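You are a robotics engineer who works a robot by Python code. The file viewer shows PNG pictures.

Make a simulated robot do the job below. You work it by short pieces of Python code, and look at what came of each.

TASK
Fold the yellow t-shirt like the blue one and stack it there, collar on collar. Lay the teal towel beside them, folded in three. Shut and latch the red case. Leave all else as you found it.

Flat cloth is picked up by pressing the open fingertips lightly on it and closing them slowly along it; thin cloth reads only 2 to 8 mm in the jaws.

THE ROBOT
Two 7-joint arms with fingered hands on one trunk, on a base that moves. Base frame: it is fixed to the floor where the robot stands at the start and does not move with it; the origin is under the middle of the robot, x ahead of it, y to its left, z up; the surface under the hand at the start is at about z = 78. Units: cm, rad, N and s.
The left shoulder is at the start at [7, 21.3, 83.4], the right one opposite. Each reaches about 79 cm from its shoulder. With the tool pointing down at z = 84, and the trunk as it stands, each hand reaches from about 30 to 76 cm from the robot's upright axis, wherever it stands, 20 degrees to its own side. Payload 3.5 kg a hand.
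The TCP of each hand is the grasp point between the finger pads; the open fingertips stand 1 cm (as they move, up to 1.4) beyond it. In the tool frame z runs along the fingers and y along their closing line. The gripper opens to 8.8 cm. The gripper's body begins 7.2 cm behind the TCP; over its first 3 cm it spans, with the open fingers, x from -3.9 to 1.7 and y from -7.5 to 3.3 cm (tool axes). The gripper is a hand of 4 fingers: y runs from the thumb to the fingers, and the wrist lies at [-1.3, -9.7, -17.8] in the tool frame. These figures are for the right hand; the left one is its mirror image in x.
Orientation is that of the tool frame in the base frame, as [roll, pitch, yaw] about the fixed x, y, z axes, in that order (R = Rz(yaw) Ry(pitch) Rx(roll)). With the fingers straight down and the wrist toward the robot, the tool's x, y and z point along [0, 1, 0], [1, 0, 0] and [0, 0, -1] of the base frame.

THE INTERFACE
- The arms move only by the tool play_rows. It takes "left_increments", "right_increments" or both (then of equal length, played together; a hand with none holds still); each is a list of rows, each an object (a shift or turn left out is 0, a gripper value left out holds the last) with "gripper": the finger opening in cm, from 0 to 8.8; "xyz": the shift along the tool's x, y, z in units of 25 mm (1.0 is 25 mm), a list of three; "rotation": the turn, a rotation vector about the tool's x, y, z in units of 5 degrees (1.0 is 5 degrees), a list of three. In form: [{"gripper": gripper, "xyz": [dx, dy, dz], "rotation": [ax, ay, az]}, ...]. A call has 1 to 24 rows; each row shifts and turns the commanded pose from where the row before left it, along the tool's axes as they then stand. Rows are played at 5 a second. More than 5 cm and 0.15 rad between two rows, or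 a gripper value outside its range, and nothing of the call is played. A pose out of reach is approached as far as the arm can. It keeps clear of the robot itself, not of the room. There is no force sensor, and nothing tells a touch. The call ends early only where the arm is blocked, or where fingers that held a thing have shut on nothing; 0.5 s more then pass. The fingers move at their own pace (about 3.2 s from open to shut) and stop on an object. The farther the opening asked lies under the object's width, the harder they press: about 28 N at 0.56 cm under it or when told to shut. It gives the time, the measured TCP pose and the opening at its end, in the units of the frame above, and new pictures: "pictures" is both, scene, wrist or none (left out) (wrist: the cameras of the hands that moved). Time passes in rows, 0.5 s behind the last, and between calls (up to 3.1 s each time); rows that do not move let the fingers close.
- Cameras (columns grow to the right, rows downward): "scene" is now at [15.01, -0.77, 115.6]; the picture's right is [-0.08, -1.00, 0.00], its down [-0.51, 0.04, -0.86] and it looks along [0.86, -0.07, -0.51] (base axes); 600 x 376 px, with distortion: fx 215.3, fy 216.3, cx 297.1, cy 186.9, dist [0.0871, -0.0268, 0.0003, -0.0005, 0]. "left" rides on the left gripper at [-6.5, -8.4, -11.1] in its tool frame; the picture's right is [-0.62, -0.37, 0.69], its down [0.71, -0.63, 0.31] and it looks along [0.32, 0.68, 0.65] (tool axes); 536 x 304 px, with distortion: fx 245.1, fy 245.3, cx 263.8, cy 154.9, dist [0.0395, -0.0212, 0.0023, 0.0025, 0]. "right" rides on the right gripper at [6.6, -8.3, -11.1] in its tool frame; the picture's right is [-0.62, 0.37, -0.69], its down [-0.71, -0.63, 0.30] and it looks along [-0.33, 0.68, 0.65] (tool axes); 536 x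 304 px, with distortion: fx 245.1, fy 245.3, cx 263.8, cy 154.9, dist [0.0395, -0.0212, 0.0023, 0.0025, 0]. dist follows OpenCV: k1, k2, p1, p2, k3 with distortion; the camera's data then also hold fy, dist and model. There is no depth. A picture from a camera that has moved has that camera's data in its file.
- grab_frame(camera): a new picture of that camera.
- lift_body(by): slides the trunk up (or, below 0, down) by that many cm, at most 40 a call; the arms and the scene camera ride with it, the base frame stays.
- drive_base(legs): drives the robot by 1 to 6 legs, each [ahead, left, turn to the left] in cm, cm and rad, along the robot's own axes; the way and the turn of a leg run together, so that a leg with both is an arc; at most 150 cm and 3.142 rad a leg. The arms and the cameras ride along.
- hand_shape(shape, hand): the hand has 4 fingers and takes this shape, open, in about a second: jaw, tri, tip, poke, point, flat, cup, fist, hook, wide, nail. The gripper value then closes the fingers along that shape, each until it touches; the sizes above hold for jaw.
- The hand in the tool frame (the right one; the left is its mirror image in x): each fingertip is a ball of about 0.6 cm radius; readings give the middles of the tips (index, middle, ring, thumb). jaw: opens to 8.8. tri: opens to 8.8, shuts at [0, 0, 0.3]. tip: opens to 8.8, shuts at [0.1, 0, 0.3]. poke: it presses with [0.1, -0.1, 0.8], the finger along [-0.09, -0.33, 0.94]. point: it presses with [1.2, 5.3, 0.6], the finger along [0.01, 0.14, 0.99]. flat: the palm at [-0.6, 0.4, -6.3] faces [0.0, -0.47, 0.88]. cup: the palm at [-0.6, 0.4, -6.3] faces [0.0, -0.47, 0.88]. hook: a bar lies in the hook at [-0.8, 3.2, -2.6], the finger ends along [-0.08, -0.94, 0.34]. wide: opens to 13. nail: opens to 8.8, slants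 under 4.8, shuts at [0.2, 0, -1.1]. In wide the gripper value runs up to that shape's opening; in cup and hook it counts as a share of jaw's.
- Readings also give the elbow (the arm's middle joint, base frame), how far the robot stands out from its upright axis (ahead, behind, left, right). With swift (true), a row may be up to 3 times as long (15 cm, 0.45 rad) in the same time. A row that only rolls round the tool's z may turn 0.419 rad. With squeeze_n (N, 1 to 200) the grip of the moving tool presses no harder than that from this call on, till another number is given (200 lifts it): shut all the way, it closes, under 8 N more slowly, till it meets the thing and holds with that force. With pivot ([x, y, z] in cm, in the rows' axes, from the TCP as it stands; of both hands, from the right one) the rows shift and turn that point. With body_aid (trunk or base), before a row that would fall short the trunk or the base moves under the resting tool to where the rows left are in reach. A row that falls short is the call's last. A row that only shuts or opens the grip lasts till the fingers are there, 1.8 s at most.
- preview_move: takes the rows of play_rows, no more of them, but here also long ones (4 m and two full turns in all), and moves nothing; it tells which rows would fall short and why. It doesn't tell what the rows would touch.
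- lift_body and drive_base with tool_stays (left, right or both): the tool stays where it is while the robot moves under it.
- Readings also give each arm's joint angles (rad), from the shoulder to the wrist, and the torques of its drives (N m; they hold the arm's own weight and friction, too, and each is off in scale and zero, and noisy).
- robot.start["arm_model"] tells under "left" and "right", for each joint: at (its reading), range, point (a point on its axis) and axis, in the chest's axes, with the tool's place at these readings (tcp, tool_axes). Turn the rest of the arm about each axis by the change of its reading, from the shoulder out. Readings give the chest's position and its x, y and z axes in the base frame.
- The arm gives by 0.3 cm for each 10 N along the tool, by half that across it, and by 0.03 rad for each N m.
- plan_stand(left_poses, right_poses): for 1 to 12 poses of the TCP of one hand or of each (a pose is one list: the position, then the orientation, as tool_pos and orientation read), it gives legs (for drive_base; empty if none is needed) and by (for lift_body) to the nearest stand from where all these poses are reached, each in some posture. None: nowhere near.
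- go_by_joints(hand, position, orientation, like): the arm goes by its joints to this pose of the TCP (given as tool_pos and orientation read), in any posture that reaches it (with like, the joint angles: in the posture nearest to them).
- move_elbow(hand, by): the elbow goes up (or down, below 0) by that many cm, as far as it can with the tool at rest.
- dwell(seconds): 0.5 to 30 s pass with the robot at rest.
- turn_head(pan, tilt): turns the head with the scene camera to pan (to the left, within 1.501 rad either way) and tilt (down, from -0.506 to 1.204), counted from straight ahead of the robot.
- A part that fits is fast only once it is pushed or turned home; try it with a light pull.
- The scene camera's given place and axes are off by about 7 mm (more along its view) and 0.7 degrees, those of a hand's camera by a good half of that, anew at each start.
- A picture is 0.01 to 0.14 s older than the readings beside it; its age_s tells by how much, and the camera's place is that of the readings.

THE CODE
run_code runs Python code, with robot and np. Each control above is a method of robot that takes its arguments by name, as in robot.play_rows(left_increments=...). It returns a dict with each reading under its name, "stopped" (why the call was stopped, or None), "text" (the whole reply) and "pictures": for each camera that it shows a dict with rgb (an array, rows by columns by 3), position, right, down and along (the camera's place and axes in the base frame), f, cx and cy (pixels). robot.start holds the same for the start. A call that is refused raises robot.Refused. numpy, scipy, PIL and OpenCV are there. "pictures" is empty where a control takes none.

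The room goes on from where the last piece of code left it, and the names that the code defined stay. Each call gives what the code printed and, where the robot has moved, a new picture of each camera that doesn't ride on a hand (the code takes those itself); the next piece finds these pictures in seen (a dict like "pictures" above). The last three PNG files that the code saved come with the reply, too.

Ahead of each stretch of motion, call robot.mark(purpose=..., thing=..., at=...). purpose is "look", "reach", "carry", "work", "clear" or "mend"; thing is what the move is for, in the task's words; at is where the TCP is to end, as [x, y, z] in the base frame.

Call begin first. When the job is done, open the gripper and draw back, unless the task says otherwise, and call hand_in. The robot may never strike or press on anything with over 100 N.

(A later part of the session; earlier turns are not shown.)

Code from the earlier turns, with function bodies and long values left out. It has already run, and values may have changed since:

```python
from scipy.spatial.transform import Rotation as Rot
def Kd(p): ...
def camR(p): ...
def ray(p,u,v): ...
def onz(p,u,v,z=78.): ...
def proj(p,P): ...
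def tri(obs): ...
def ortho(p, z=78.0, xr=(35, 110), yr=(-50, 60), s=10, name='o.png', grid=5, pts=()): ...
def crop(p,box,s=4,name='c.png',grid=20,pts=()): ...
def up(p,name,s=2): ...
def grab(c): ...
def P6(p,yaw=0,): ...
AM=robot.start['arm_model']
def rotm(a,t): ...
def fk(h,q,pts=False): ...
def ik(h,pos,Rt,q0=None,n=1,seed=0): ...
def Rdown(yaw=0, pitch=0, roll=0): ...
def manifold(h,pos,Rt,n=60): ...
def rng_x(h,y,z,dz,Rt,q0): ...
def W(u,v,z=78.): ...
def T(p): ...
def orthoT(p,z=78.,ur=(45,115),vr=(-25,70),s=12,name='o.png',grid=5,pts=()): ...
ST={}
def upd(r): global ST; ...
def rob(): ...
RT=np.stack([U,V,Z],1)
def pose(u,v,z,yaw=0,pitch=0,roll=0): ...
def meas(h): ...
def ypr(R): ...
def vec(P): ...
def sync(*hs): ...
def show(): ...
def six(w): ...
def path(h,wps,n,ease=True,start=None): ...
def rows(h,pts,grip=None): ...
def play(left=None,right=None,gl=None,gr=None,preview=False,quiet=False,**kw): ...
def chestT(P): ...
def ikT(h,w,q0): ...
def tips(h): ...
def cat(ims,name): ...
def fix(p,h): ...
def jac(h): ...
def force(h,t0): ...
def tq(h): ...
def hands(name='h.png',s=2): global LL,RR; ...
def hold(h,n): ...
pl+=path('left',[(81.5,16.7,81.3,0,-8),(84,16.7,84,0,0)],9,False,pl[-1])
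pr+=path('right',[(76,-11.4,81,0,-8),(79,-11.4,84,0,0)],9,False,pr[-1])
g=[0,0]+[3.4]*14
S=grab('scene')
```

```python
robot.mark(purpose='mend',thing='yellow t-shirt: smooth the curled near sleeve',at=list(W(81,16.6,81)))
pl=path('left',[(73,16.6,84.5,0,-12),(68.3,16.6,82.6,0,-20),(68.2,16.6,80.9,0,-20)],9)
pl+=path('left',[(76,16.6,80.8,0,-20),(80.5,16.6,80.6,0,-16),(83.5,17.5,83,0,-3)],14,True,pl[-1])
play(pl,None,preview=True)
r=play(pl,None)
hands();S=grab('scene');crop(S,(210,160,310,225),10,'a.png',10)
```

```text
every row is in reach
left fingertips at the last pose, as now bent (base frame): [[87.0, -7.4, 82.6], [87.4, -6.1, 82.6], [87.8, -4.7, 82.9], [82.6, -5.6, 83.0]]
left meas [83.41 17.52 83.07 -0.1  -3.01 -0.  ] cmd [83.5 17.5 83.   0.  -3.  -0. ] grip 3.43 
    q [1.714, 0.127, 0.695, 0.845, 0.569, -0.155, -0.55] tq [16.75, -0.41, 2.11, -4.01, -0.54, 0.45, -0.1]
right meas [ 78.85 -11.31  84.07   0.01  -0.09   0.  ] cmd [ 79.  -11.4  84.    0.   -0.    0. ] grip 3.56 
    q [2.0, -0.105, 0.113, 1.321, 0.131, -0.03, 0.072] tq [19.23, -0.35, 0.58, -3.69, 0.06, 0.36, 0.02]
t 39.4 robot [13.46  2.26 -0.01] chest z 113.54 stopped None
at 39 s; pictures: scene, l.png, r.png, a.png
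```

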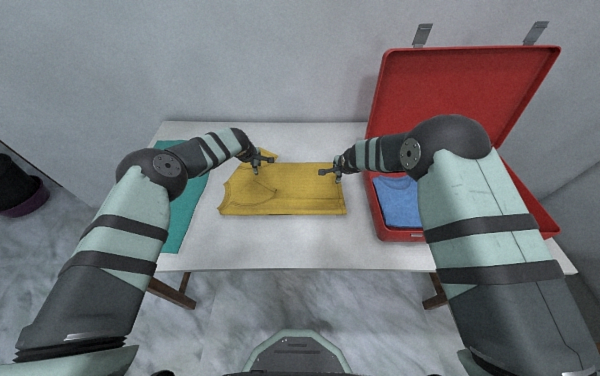

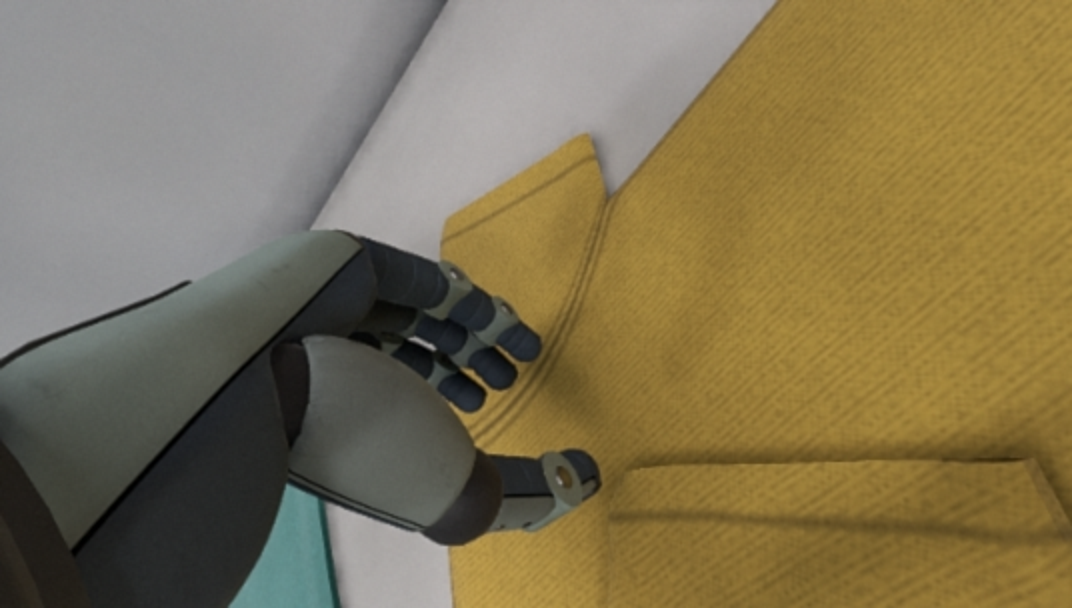

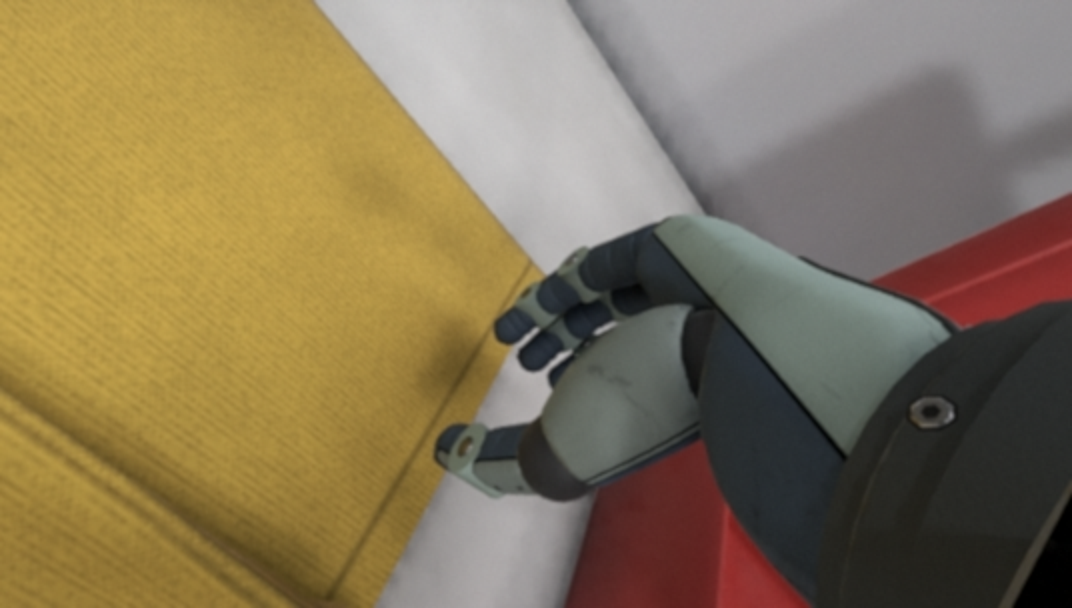

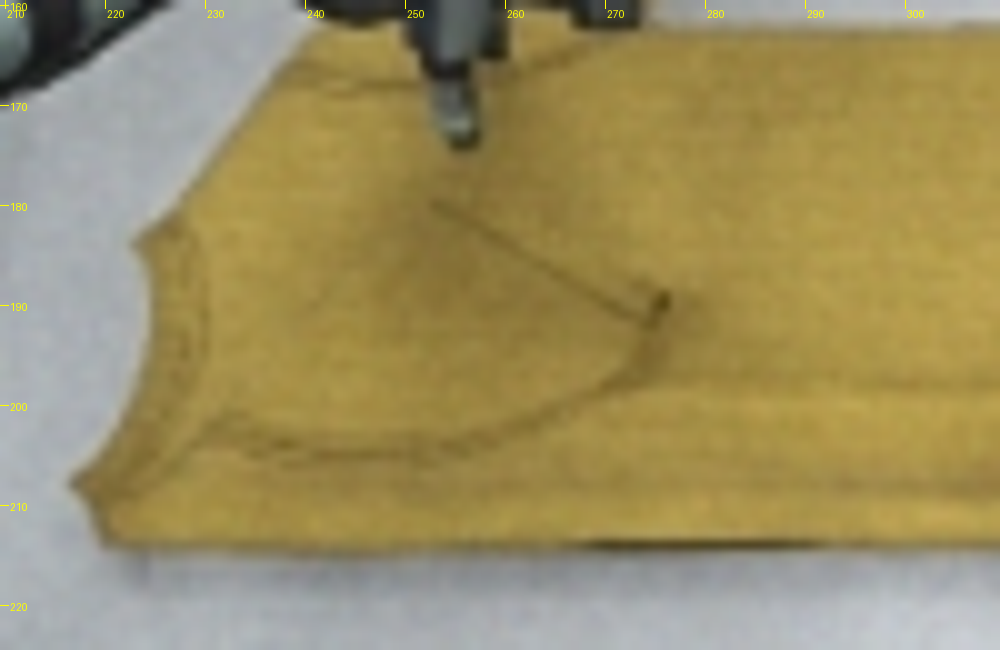

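```python
robot.mark(purpose='reach',thing='yellow t-shirt: far sleeve and hem corner',at=list(W(96.5,17.7,79.1)))
r=upd(robot.drive_base(legs=[[13.3,0,0]]));sync();show()
hands();S=grab('scene')
A=orthoT(LL,78.4,(80,104),(4,28),25,None,1,[T(t) for t in tips('left')]);B=orthoT(RR,78.4,(76,100),(-20,4),25,None,1,[T(t) for t in tips('right')])
cat([A,B],'c.png');orthoT(S,78.5,(50,105),(-25,40),16,'a.png')
```

```text
left meas [96.69 17.52 83.06 -0.1  -3.01  0.11] cmd [96.69 17.52 83.06 -0.1  -3.01  0.11] grip 3.43 
    q [1.716, 0.129, 0.693, 0.85, 0.569, -0.154, -0.55] tq [17.69, 0.65, 2.47, -3.41, -0.38, 0.5, -0.05]
right meas [ 92.19 -11.3   84.07   0.01  -0.09   0.  ] cmd [ 92.19 -11.3   84.07   0.01  -0.09   0.  ] grip 3.56 
    q [2.002, -0.105, 0.113, 1.323, 0.131, -0.028, 0.072] tq [20.14, 0.15, 0.98, -3.33, 0.08, 0.4, 0.06]
t 41.5 robot [26.93  2.07 -0.  ] chest z 113.54 stopped None
at 41 s; pictures: scene, r.png, c.png, a.png
```

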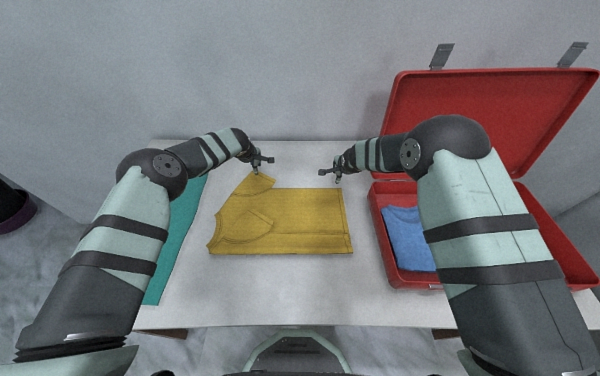

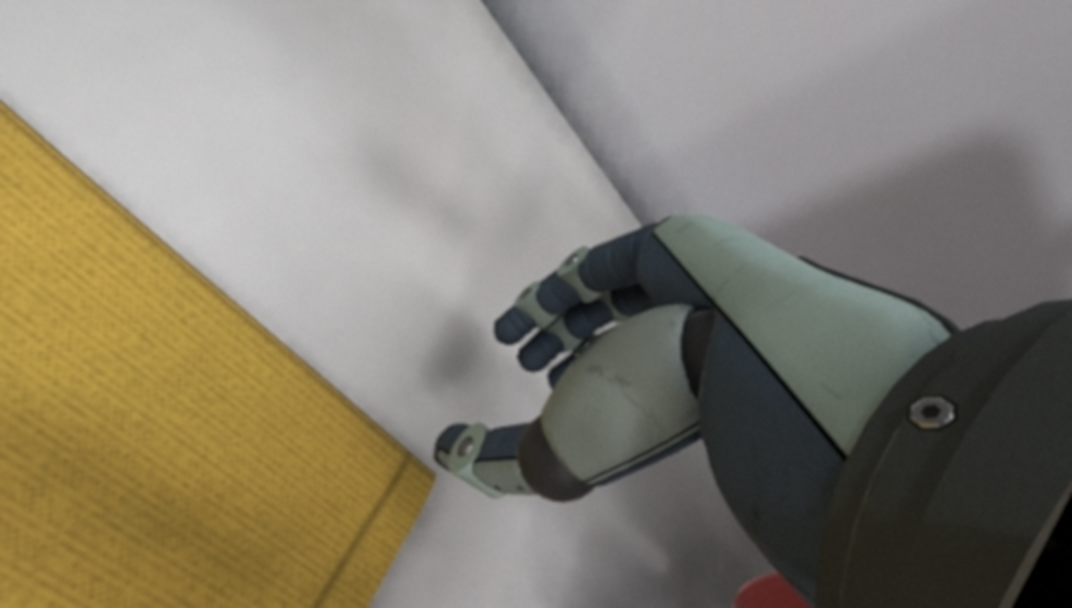

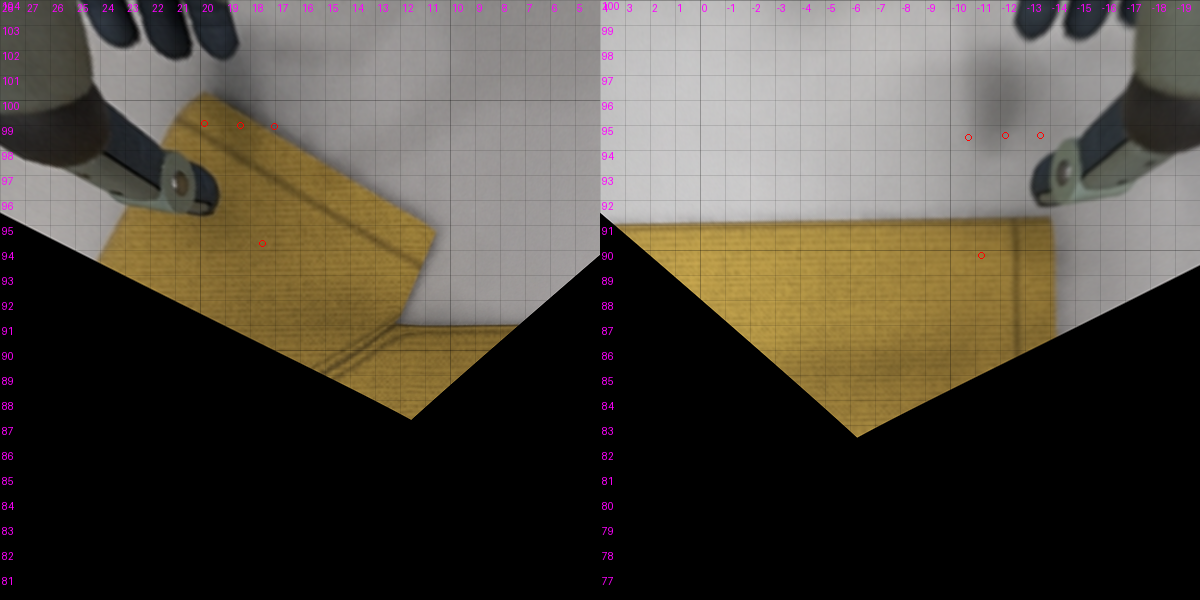

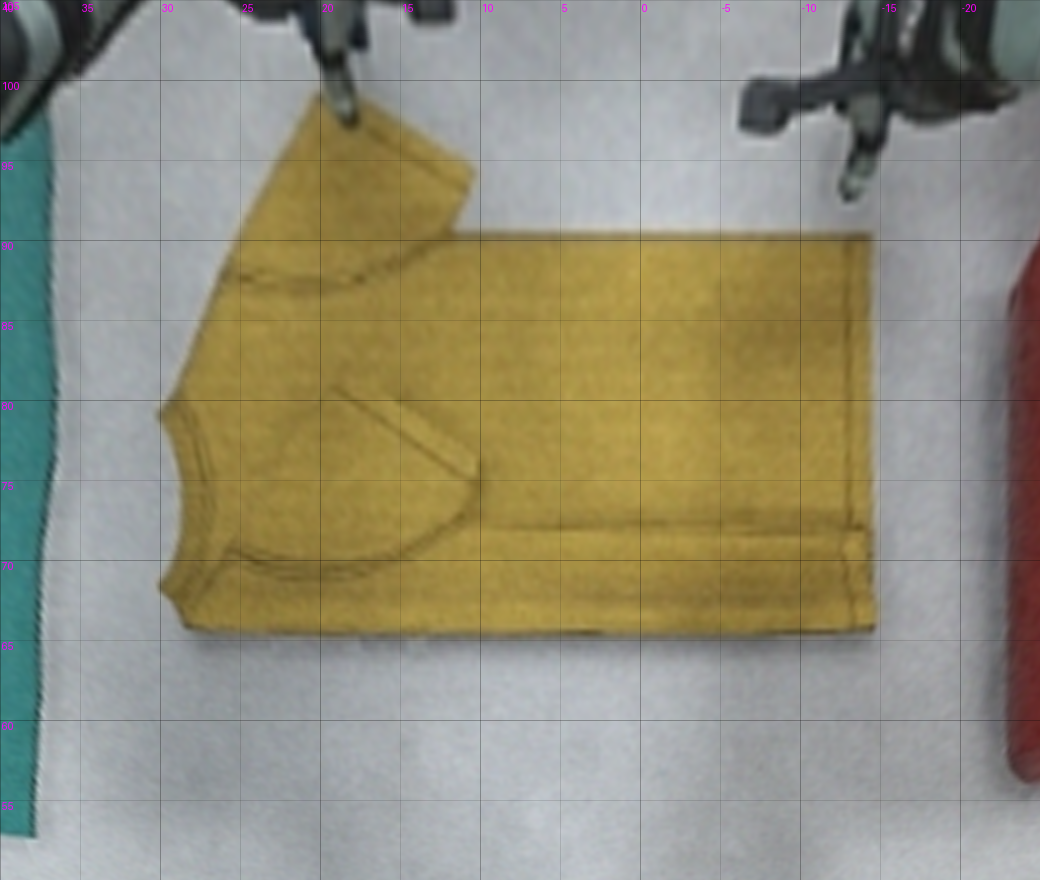

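```python
def pinch(hs,g0):
    steps=[g for g in np.arange(g0-0.4,1.35,-0.4)]+[0,0,0]
    a={h:hold(h,len(steps)) for h in hs}
    return play(a.get('left'),a.get('right'),steps,steps)
pl=path('left',[(96.5,17.6,80.3,0,1),(96.5,17.6,79.05,0,1.5)],7);pr=path('right',[(88.5,-11.2,80.5,0,0.5),(88.5,-11.2,79.05,0,0.5)],7)
t0={h:tq(h) for h in('left','right')}
play(pl,pr)
for h in t0: print(force(h,t0[h]))
if all(vec(meas(h))[2]>79.2 for h in t0): pinch(['left','right'],3.4)
hands();S=grab('scene');orthoT(S,78.5,(50,105),(-25,40),16,'a.png')
```

```text
left meas [96.51 17.64 79.49  0.02  1.7  -0.11] cmd [96.5  17.6  79.05 -0.    1.5  -0.  ] grip 3.46 
    q [1.646, 0.154, 0.681, 0.899, 0.468, 0.007, -0.531] tq [12.7, 0.42, 1.45, -1.9, -0.01, 0.04, -0.1]
right meas [ 88.47 -11.14  79.43   0.01   0.49  -0.  ] cmd [ 88.5  -11.2   79.05  -0.     0.5    0.  ] grip 3.56 
    q [1.944, -0.113, 0.115, 1.445, 0.143, 0.155, 0.099] tq [13.64, 0.59, 0.42, -2.01, 0.16, -0.14, -0.05]
t 43.3 robot [26.93  2.07 -0.  ] chest z 113.57 stopped None
[-2.99  0.62  9.54]
[-7.02  0.17 16.25]
left meas [96.49 17.6  79.28  0.01  1.7   0.  ] cmd [96.5  17.6  79.05 -0.    1.5   0.  ] grip 0.6 
    q [1.644, 0.155, 0.681, 0.906, 0.466, 0.014, -0.529] tq [15.02, -0.02, 1.78, -2.78, -0.06, 0.1, -0.12]
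right meas [ 88.53 -11.08  79.34   0.01   0.72   0.11] cmd [ 88.5  -11.2   79.05  -0.     0.5    0.  ] grip 0.68 
    q [1.944, -0.115, 0.117, 1.447, 0.143, 0.162, 0.099] tq [15.84, 0.06, 0.13, -1.74, 0.41, -0.17, -0.05]
t 46.8 robot [26.93  2.07 -0.  ] chest z 113.56 stopped None
at 48 s; pictures: scene, l.png, r.png, a.png
```

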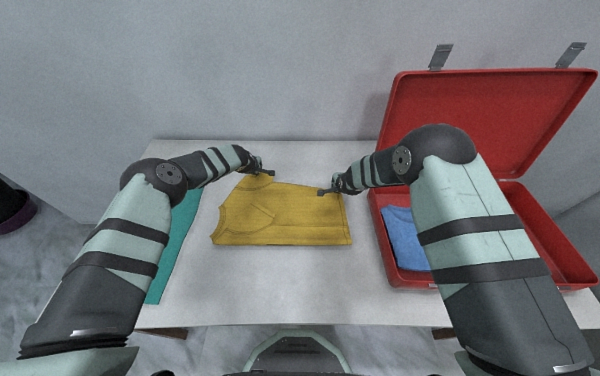

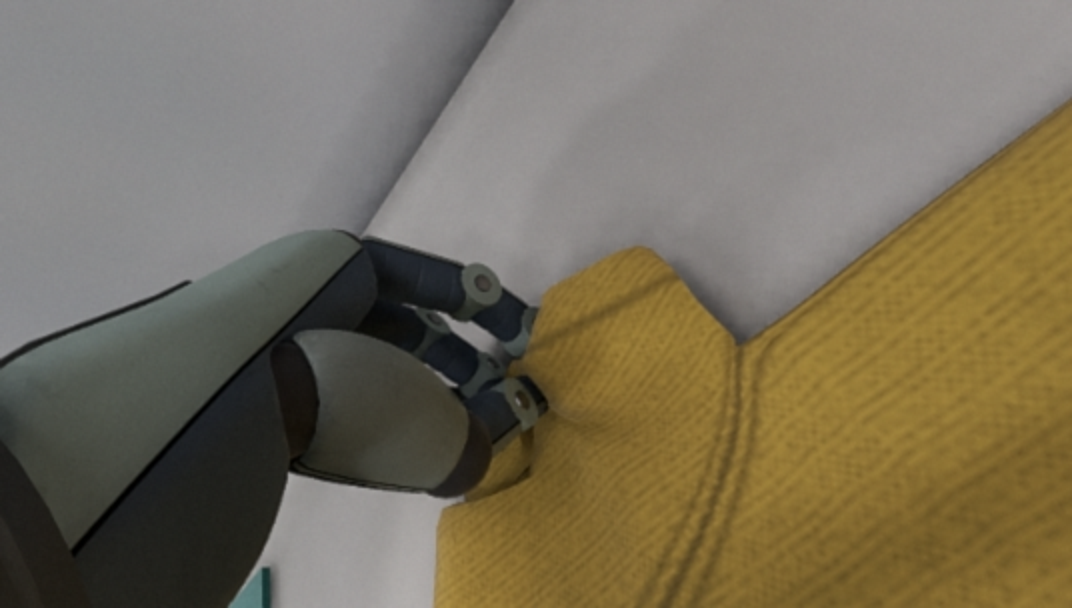

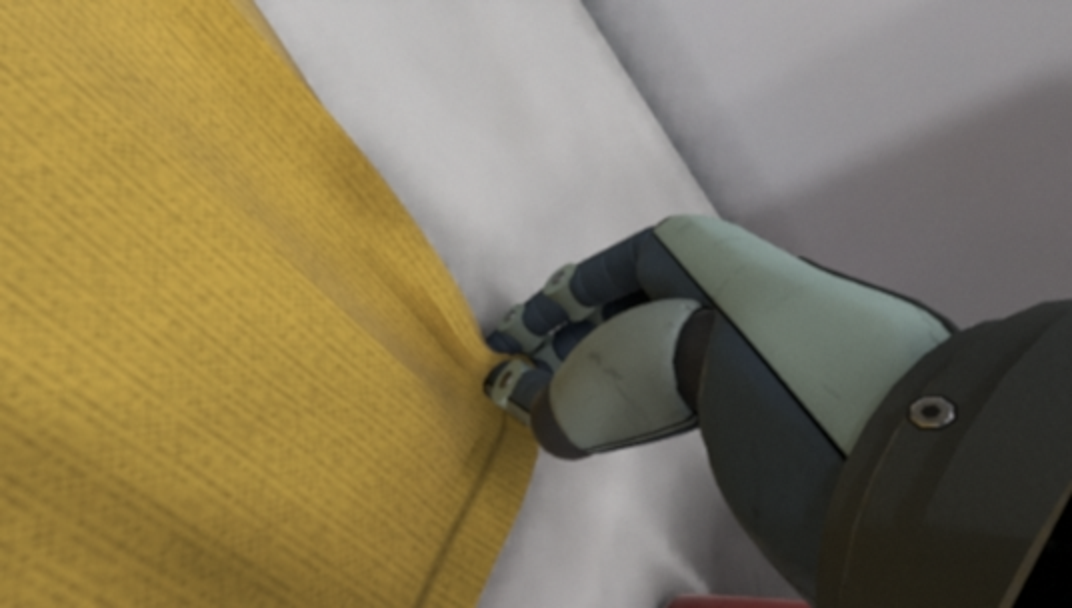

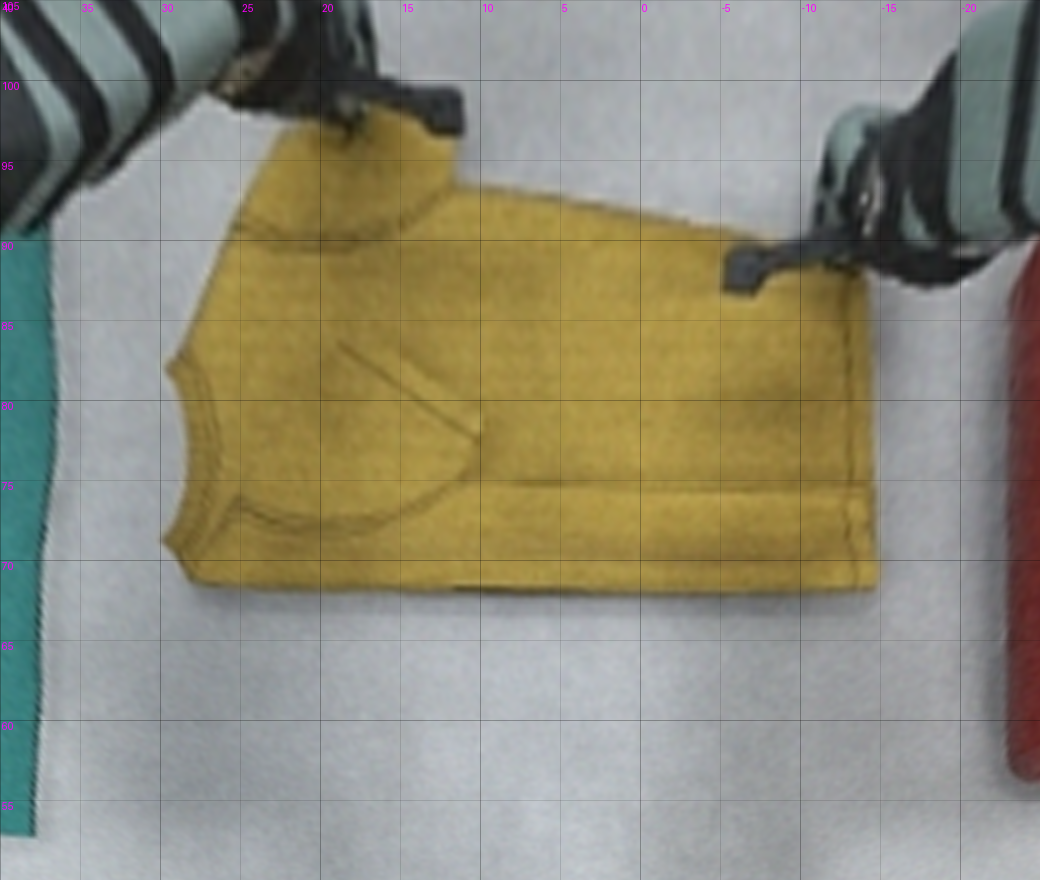

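```python
robot.mark(purpose='work',thing='yellow t-shirt: fold the far side in',at=list(W(77.3,17.6,82.3)))
pl=path('left',[(95.6,17.6,82,0,2),(92.7,17.6,86,0,6),(86.3,17.6,88.8,0,13),(80,17.6,86.2,0,20),(77.3,17.6,82.3,0,25)],18)
pr=path('right',[(88.2,-11.2,80.4,0,2),(87.6,-11.2,81.6,0,6),(86.2,-11.2,82.5,0,13),(84.2,-11.2,82.2,0,20),(83.0,-11.2,81.3,0,25)],18)
pv=robot.preview_move(left_increments=rows('left',pl)[0],right_increments=rows('right',pr)[0])['text'];print(pv)
if pv.startswith('every row'):
    r=play(pl,pr)
    hands();S=grab('scene');orthoT(S,78.5,(50,105),(-25,40),16,'a.png')
```

```text
every row is in reach
left fingertips at the last pose, as now bent (base frame): [[80.0, -5.5, 82.4], [80.2, -3.9, 82.4], [80.1, -2.4, 82.4], [79.5, -4.4, 82.7]]
right fingertips at the last pose, as now bent (base frame): [[77.8, -33.5, 81.4], [77.2, -35.0, 81.5], [76.4, -36.1, 81.5], [76.8, -33.8, 81.5]]
left meas [77.24 17.54 82.32 -0.08 24.9  -0.19] cmd [77.3 17.6 82.3  0.  25.   0. ] grip 0.18 
    q [1.885, 0.382, 0.511, 2.14, 0.408, 1.251, -0.225] tq [11.91, 0.05, 2.91, 0.04, -0.14, 0.75, -0.09]
right meas [ 82.99 -11.13  81.3    0.02  24.9    0.13] cmd [ 83.  -11.2  81.3   0.   25.    0. ] grip 0.21 
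    q [1.96, -0.147, 0.211, 1.892, 0.469, 0.983, 0.375] tq [16.65, 0.15, 0.92, -1.36, 0.33, 0.44, 0.07]
t 52.3 robot [26.93  2.07 -0.  ] chest z 113.58 stopped None
at 53 s; pictures: scene, l.png, r.png, a.png
```

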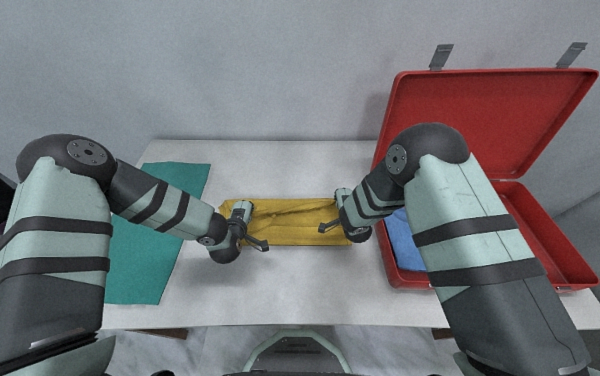

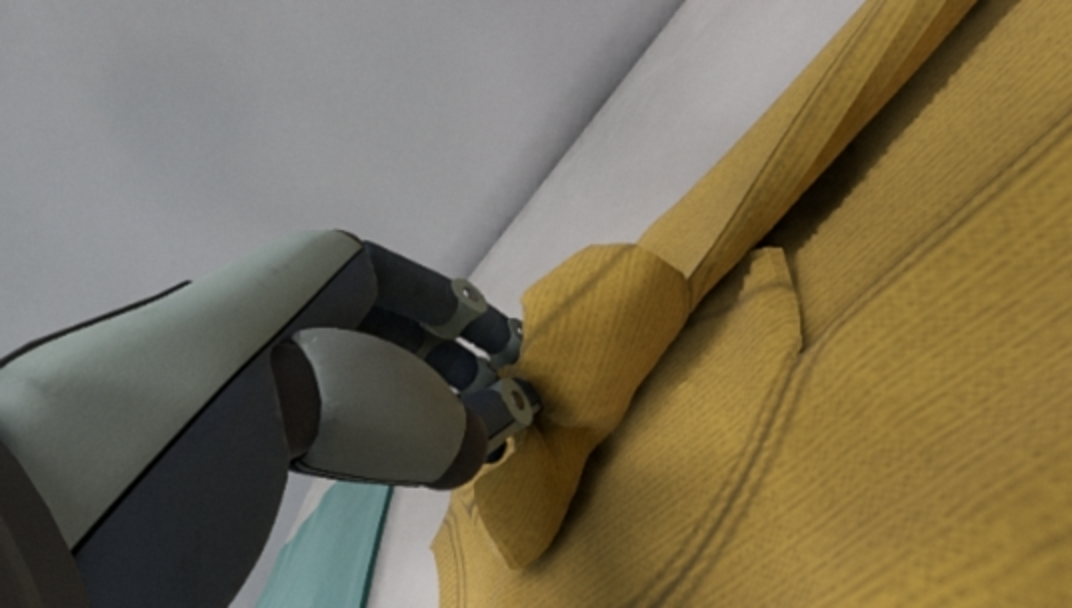

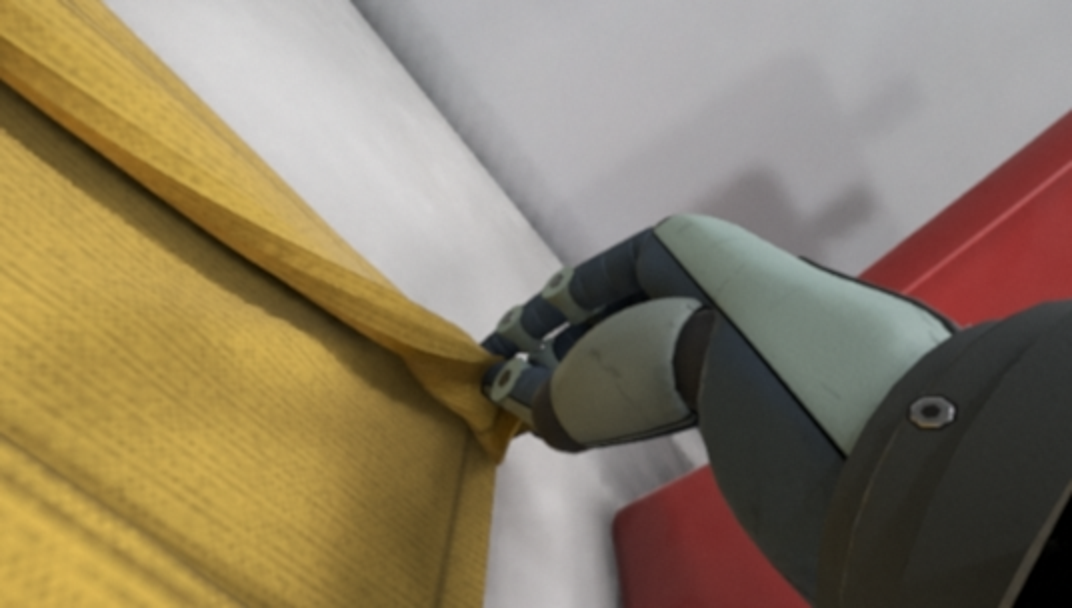

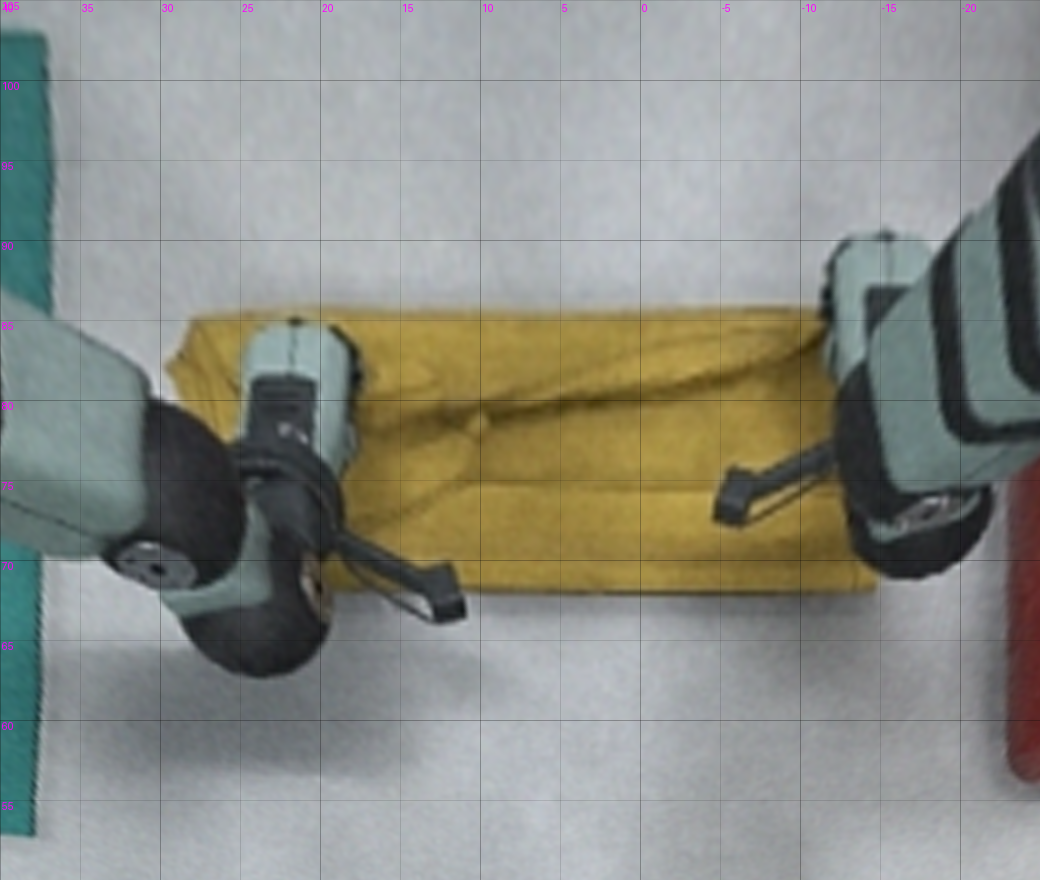

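```python
robot.mark(purpose='clear',thing='yellow t-shirt: far side',at=list(W(67,17.6,85)))
pl=path('left',[(77.3,17.6,81.7,0,14),(77,17.6,81.1,0,0)],8,False);pr=path('right',[(82.5,-11.2,81.2,0,20),(81.6,-11.2,81.1,0,10)],8,False)
pl+=path('left',[(75,17.6,81.0,0,-8),(69,17.6,81.1,0,-8),(67,17.6,85,0,-3)],12,False,pl[-1]);pr+=path('right',[(79.5,-11.2,80.9,0,0),(76,-11.2,81,0,-6),(75,-13,85,10,-3)],12,False,pr[-1])
pv=robot.preview_move(left_increments=rows('left',pl)[0],right_increments=rows('right',pr)[0])['text'];print(pv)
if pv.startswith('every row'):
    r=play(pl,pr,5.0,3.4)
    hands();S=grab('scene');orthoT(S,78.5,(50,105),(-25,40),16,'a.png')
```

```text
every row is in reach
left fingertips at the last pose, as now bent (base frame): [[70.1, -2.6, 84.6], [70.2, -0.8, 84.7], [70.1, 0.5, 85.0], [69.7, -1.6, 85.2]]
right fingertips at the last pose, as now bent (base frame): [[69.4, -32.9, 84.5], [69.1, -34.4, 84.7], [68.6, -35.6, 85.0], [68.7, -33.4, 85.1]]
left meas [67.02 17.62 85.02 -0.11 -3.19 -0.11] cmd [67.  17.6 85.   0.  -3.  -0. ] grip 5.04 
    q [2.103, 0.456, 0.731, 2.398, 0.937, 0.641, 0.18] tq [10.3, -1.02, 3.36, -0.14, 0.0, 0.38, -0.13]
right meas [ 75.07 -12.98  85.01   9.92  -3.19  -0.11] cmd [ 75. -13.  85.  10.  -3.   0.] grip 3.51 
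    q [2.314, -0.002, 0.12, 2.103, 0.026, 0.375, -0.115] tq [14.43, -0.61, 1.16, -1.78, 0.02, 0.29, 0.11]
t 58.1 robot [26.93  2.07 -0.  ] chest z 113.58 stopped None
at 58 s; pictures: scene, l.png, r.png, a.png
```

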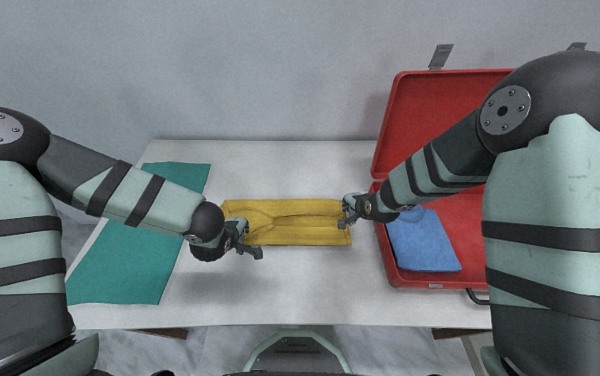

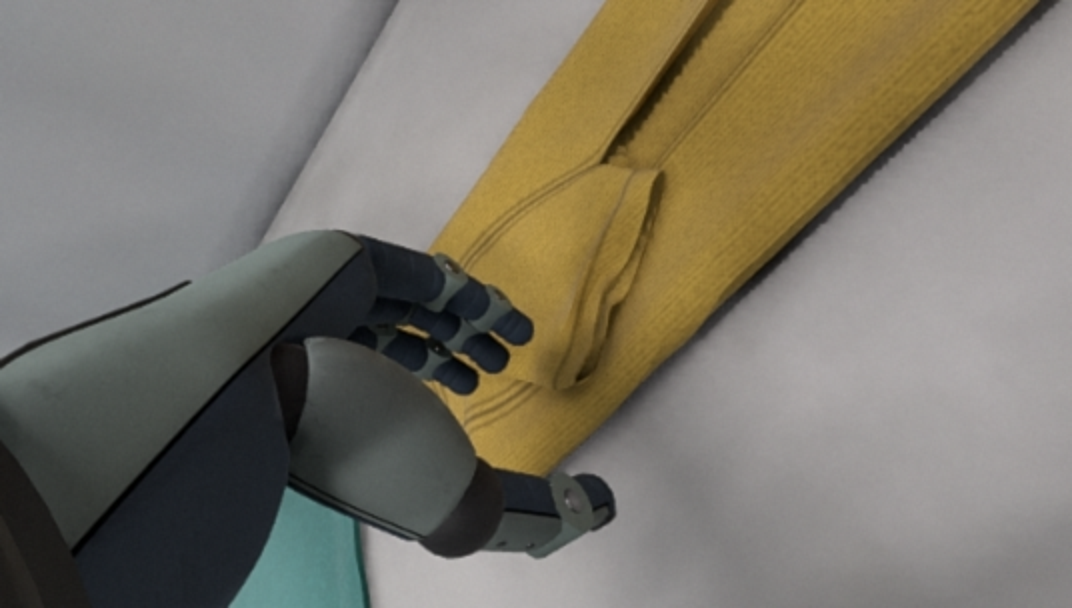

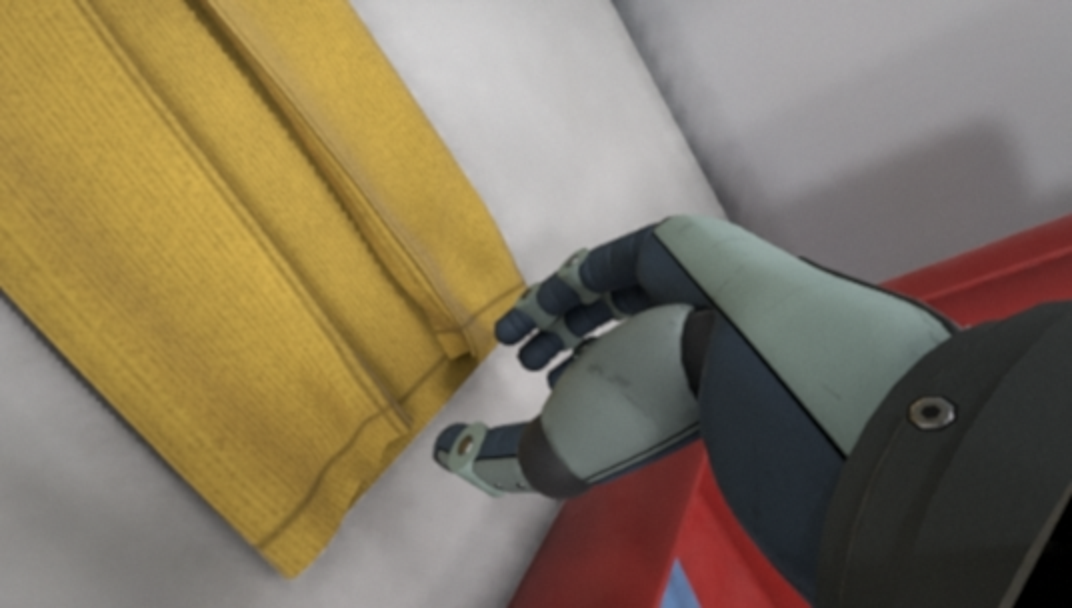

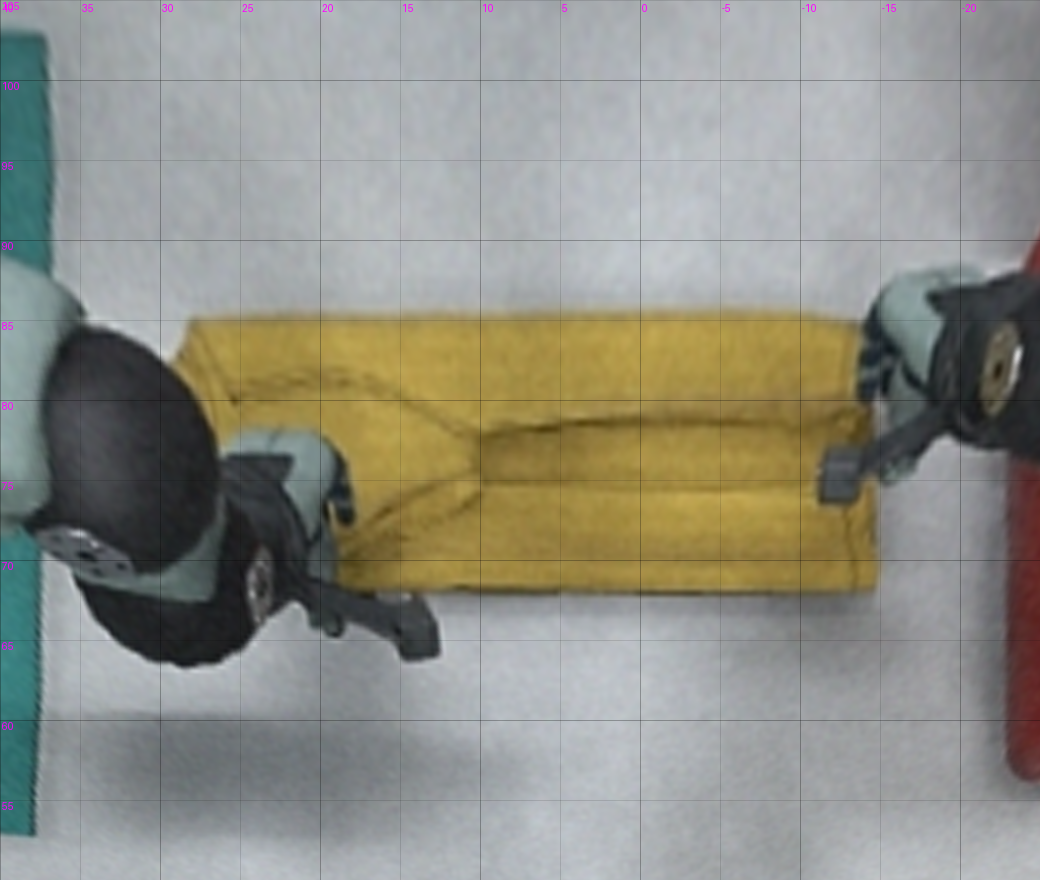

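```python
def chestP(P,ru,rv,hd=0,cz=113.5):
    A=RT@Rot.from_euler('z',np.radians(hd)).as_matrix();c=W(ru+0.3,rv,cz)
    return A.T@(P[0]-c),A.T@P[1]
def reach(h,w,st,q0=None,n=4):
    q,e=ik(h,*chestP(pose(*six(w)),*st),q0 if q0 is not None else ST[h+'_joint angles'],n)
    lo,hi=np.array(AM[h]['range']).T
    return q,e,np.minimum(q-lo,hi-q).min()
def scan(h,u,z,yaw,pitch,st,vs):
    q=None;ok=[]
    for v in vs:
        q,e,m=reach(h,(u,v,z,yaw,pitch),st,q,1)
        if e>0.2: break
        ok.append(v)
    return ok[-1] if ok else None,q
st=(26.9,2.1)
for u in (71.7,81.7):
    for yaw in (90,75):
        print('u',u,'yaw',yaw,'left min v',scan('left',u,80,-yaw,0,st,np.arange(15,-40,-1.))[0],
          'right max v',[(p,scan('right',u,83,yaw,p,st,np.arange(-12,50,1.))[0]) for p in(0,-15,-28)],
          'left at end',reach('left',(u,23,83,-yaw,25),st)[1:],'right start',reach('right',(u,-12,80,yaw,0),st)[1:])
```

```text
u 71.7 yaw 90 left min v -22.0 right max v [(0, np.float64(27.0)), (-15, np.float64(20.0)), (-28, np.float64(14.0))] left at end (np.float64(6.577108389500229e-05), np.float64(0.9675663313804661)) right start (np.float64(7.53567279440722e-05), np.float64(0.553835910297702))
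u 71.7 yaw 75 left min v -23.0 right max v [(0, np.float64(28.0)), (-15, np.float64(21.0)), (-28, np.float64(14.0))] left at end (np.float64(0.00010814617820603405), np.float64(0.7767605146239747)) right start (np.float64(4.347802807726841e-05), np.float64(0.5897423390415666))
u 81.7 yaw 90 left min v -14.0 right max v [(0, np.float64(19.0)), (-15, np.float64(13.0)), (-28, np.float64(7.0))] left at end (np.float64(0.00022329495406153037), np.float64(0.8314212012281321)) right start (np.float64(0.00022670910445332068), np.float64(0.553332409759948))
u 81.7 yaw 75 left min v -16.0 right max v [(0, np.float64(21.0)), (-15, np.float64(14.0)), (-28, np.float64(7.0))] left at end (np.float64(9.898265395130303e-05), np.float64(1.0359002137284299)) right start (np.float64(5.037015406976176e-05), np.float64(0.5487574043852297))
at 58 s; pictures: none, as the robot has not moved
```

```python
def ok(pl,pr):
    a={}
    if pl is not None: a['left_increments']=rows('left',pl)[0]
    if pr is not None: a['right_increments']=rows('right',pr)[0]
    pv=robot.preview_move(**a)['text']
    if not pv.startswith('every row'): print(pv)
    return pv.startswith('every row')
robot.mark(purpose='reach',thing='yellow t-shirt: hem',at=list(W(81.6,-11.6,79.3)))
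pl=path('left',[(78,4,87,-50,0),(81.6,-11.6,83,-90,0)],17);pr=path('right',[(72.5,-13,85.5,55,0),(71.7,-11.6,83,90,0)],17)
if ok(pl,pr):
    r=play(pl,pr,4.2,4.2)
    hands();S=grab('scene')
    A=orthoT(LL,78.8,(66,90),(-20,4),25,None,1,[T(t) for t in tips('left')]);B=orthoT(RR,78.8,(66,90),(-20,4),25,None,1,[T(t) for t in tips('right')])
    cat([A,B],'c.png')
```

```text
left meas [ 81.57 -11.61  83.02 -90.11  -0.09   0.11] cmd [ 81.6 -11.6  83.  -90.   -0.    0. ] grip 4.16 
    q [1.66, -0.204, 0.794, 0.831, 0.188, -0.672, -1.484] tq [16.08, 1.03, 3.17, -2.95, -0.86, 0.18, -0.07]
right meas [ 71.83 -11.67  82.93  89.79  -0.03   0.11] cmd [ 71.7 -11.6  83.   90.   -0.    0. ] grip 4.11 
    q [2.119, 0.171, -0.063, 1.78, -0.649, -0.372, -1.515] tq [16.36, -1.7, 1.38, -1.89, -0.78, -0.05, 0.04]
t 62.7 robot [26.93  2.07 -0.  ] chest z 113.57 stopped None
at 63 s; pictures: scene, l.png, r.png, c.png
```

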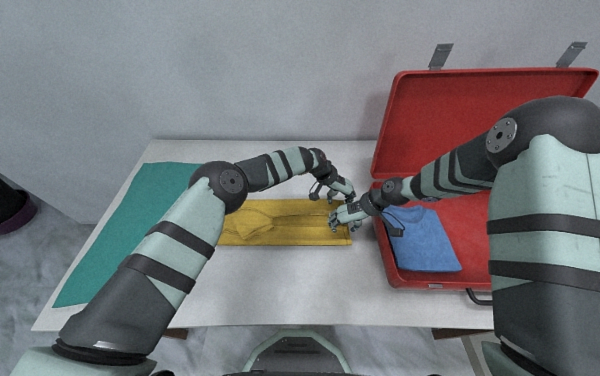

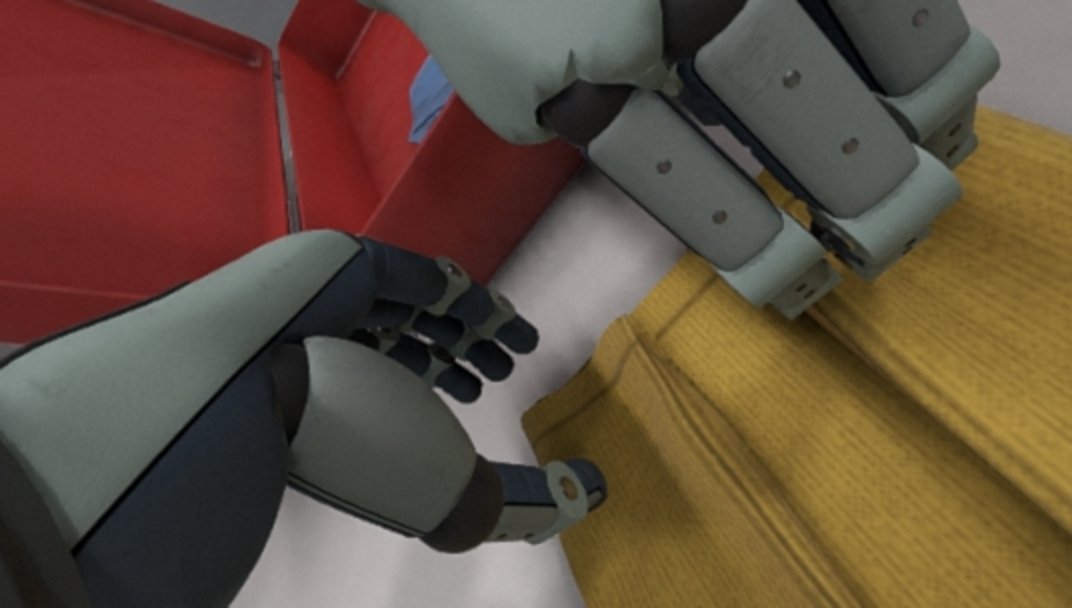

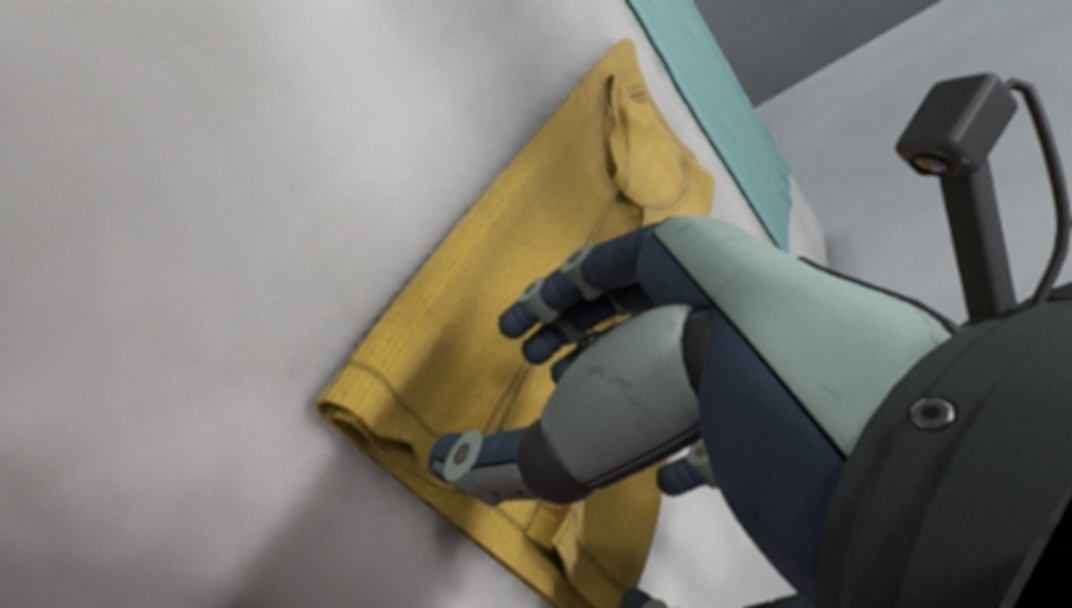

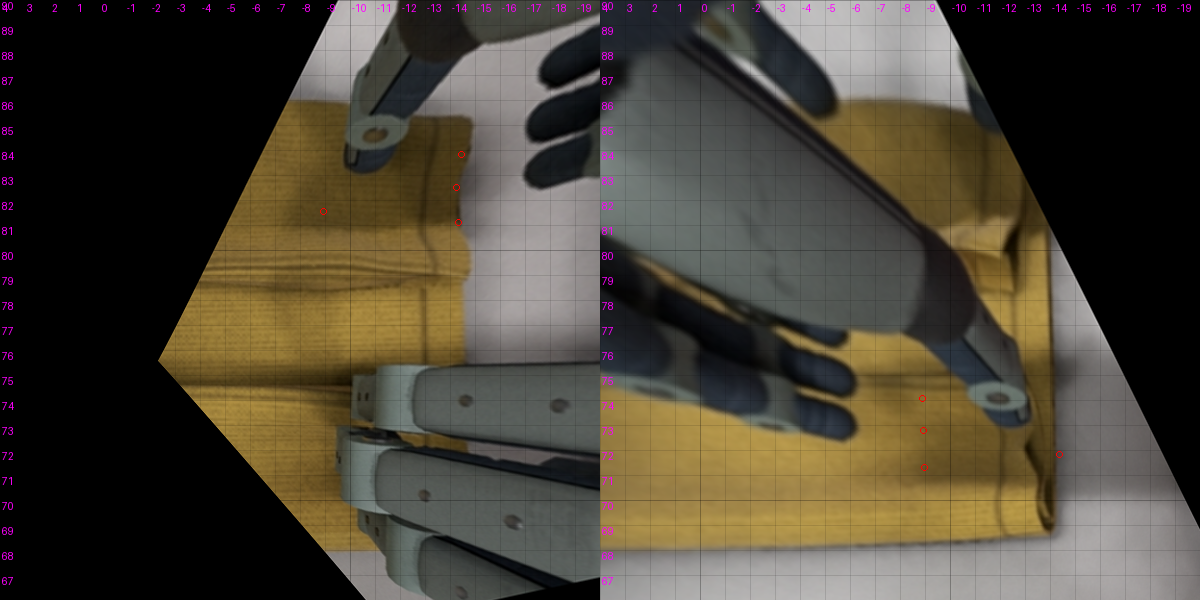

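```python
t0={h:tq(h) for h in('left','right')}
play(path('left',[(81.7,-11.6,79.3,-90,-1.5)],7),path('right',[(71.7,-11.5,79.3,90,3)],7))
for h in t0: print(force(h,t0[h]),ST[h+'_fingertips'])
hands()
```

```text
left meas [ 81.68 -11.72  79.61 -90.11  -1.29   0.23] cmd [ 81.7 -11.6  79.3 -90.   -1.5   0. ] grip 4.16 
    q [1.552, -0.271, 0.731, 0.677, 0.168, -0.71, -1.497] tq [13.63, 0.17, 0.99, -2.44, -0.06, 0.16, -0.08]
right meas [ 71.85 -11.56  79.56  90.31   3.13   0.  ] cmd [ 71.7 -11.5  79.3  90.    3.    0. ] grip 4.16 
    q [1.984, 0.211, -0.045, 1.693, -0.691, -0.36, -1.559] tq [13.68, -2.29, 1.05, -1.72, -0.17, 0.03, 0.03]
t 64.6 robot [26.93  2.07 -0.  ] chest z 113.57 stopped None
[-1.12  0.97  6.64] [[-0.48, 2.74, 0.46], [0.93, 2.67, 0.37], [2.27, 2.84, 0.02], [0.05, -2.84, 0.2]]
[-0.95 -1.81  7.78] [[0.55, 2.69, 0.34], [-0.93, 2.72, 0.29], [-2.21, 2.76, -0.01], [0.04, -2.87, 0.12]]
at 65 s; pictures: scene, l.png, r.png
```

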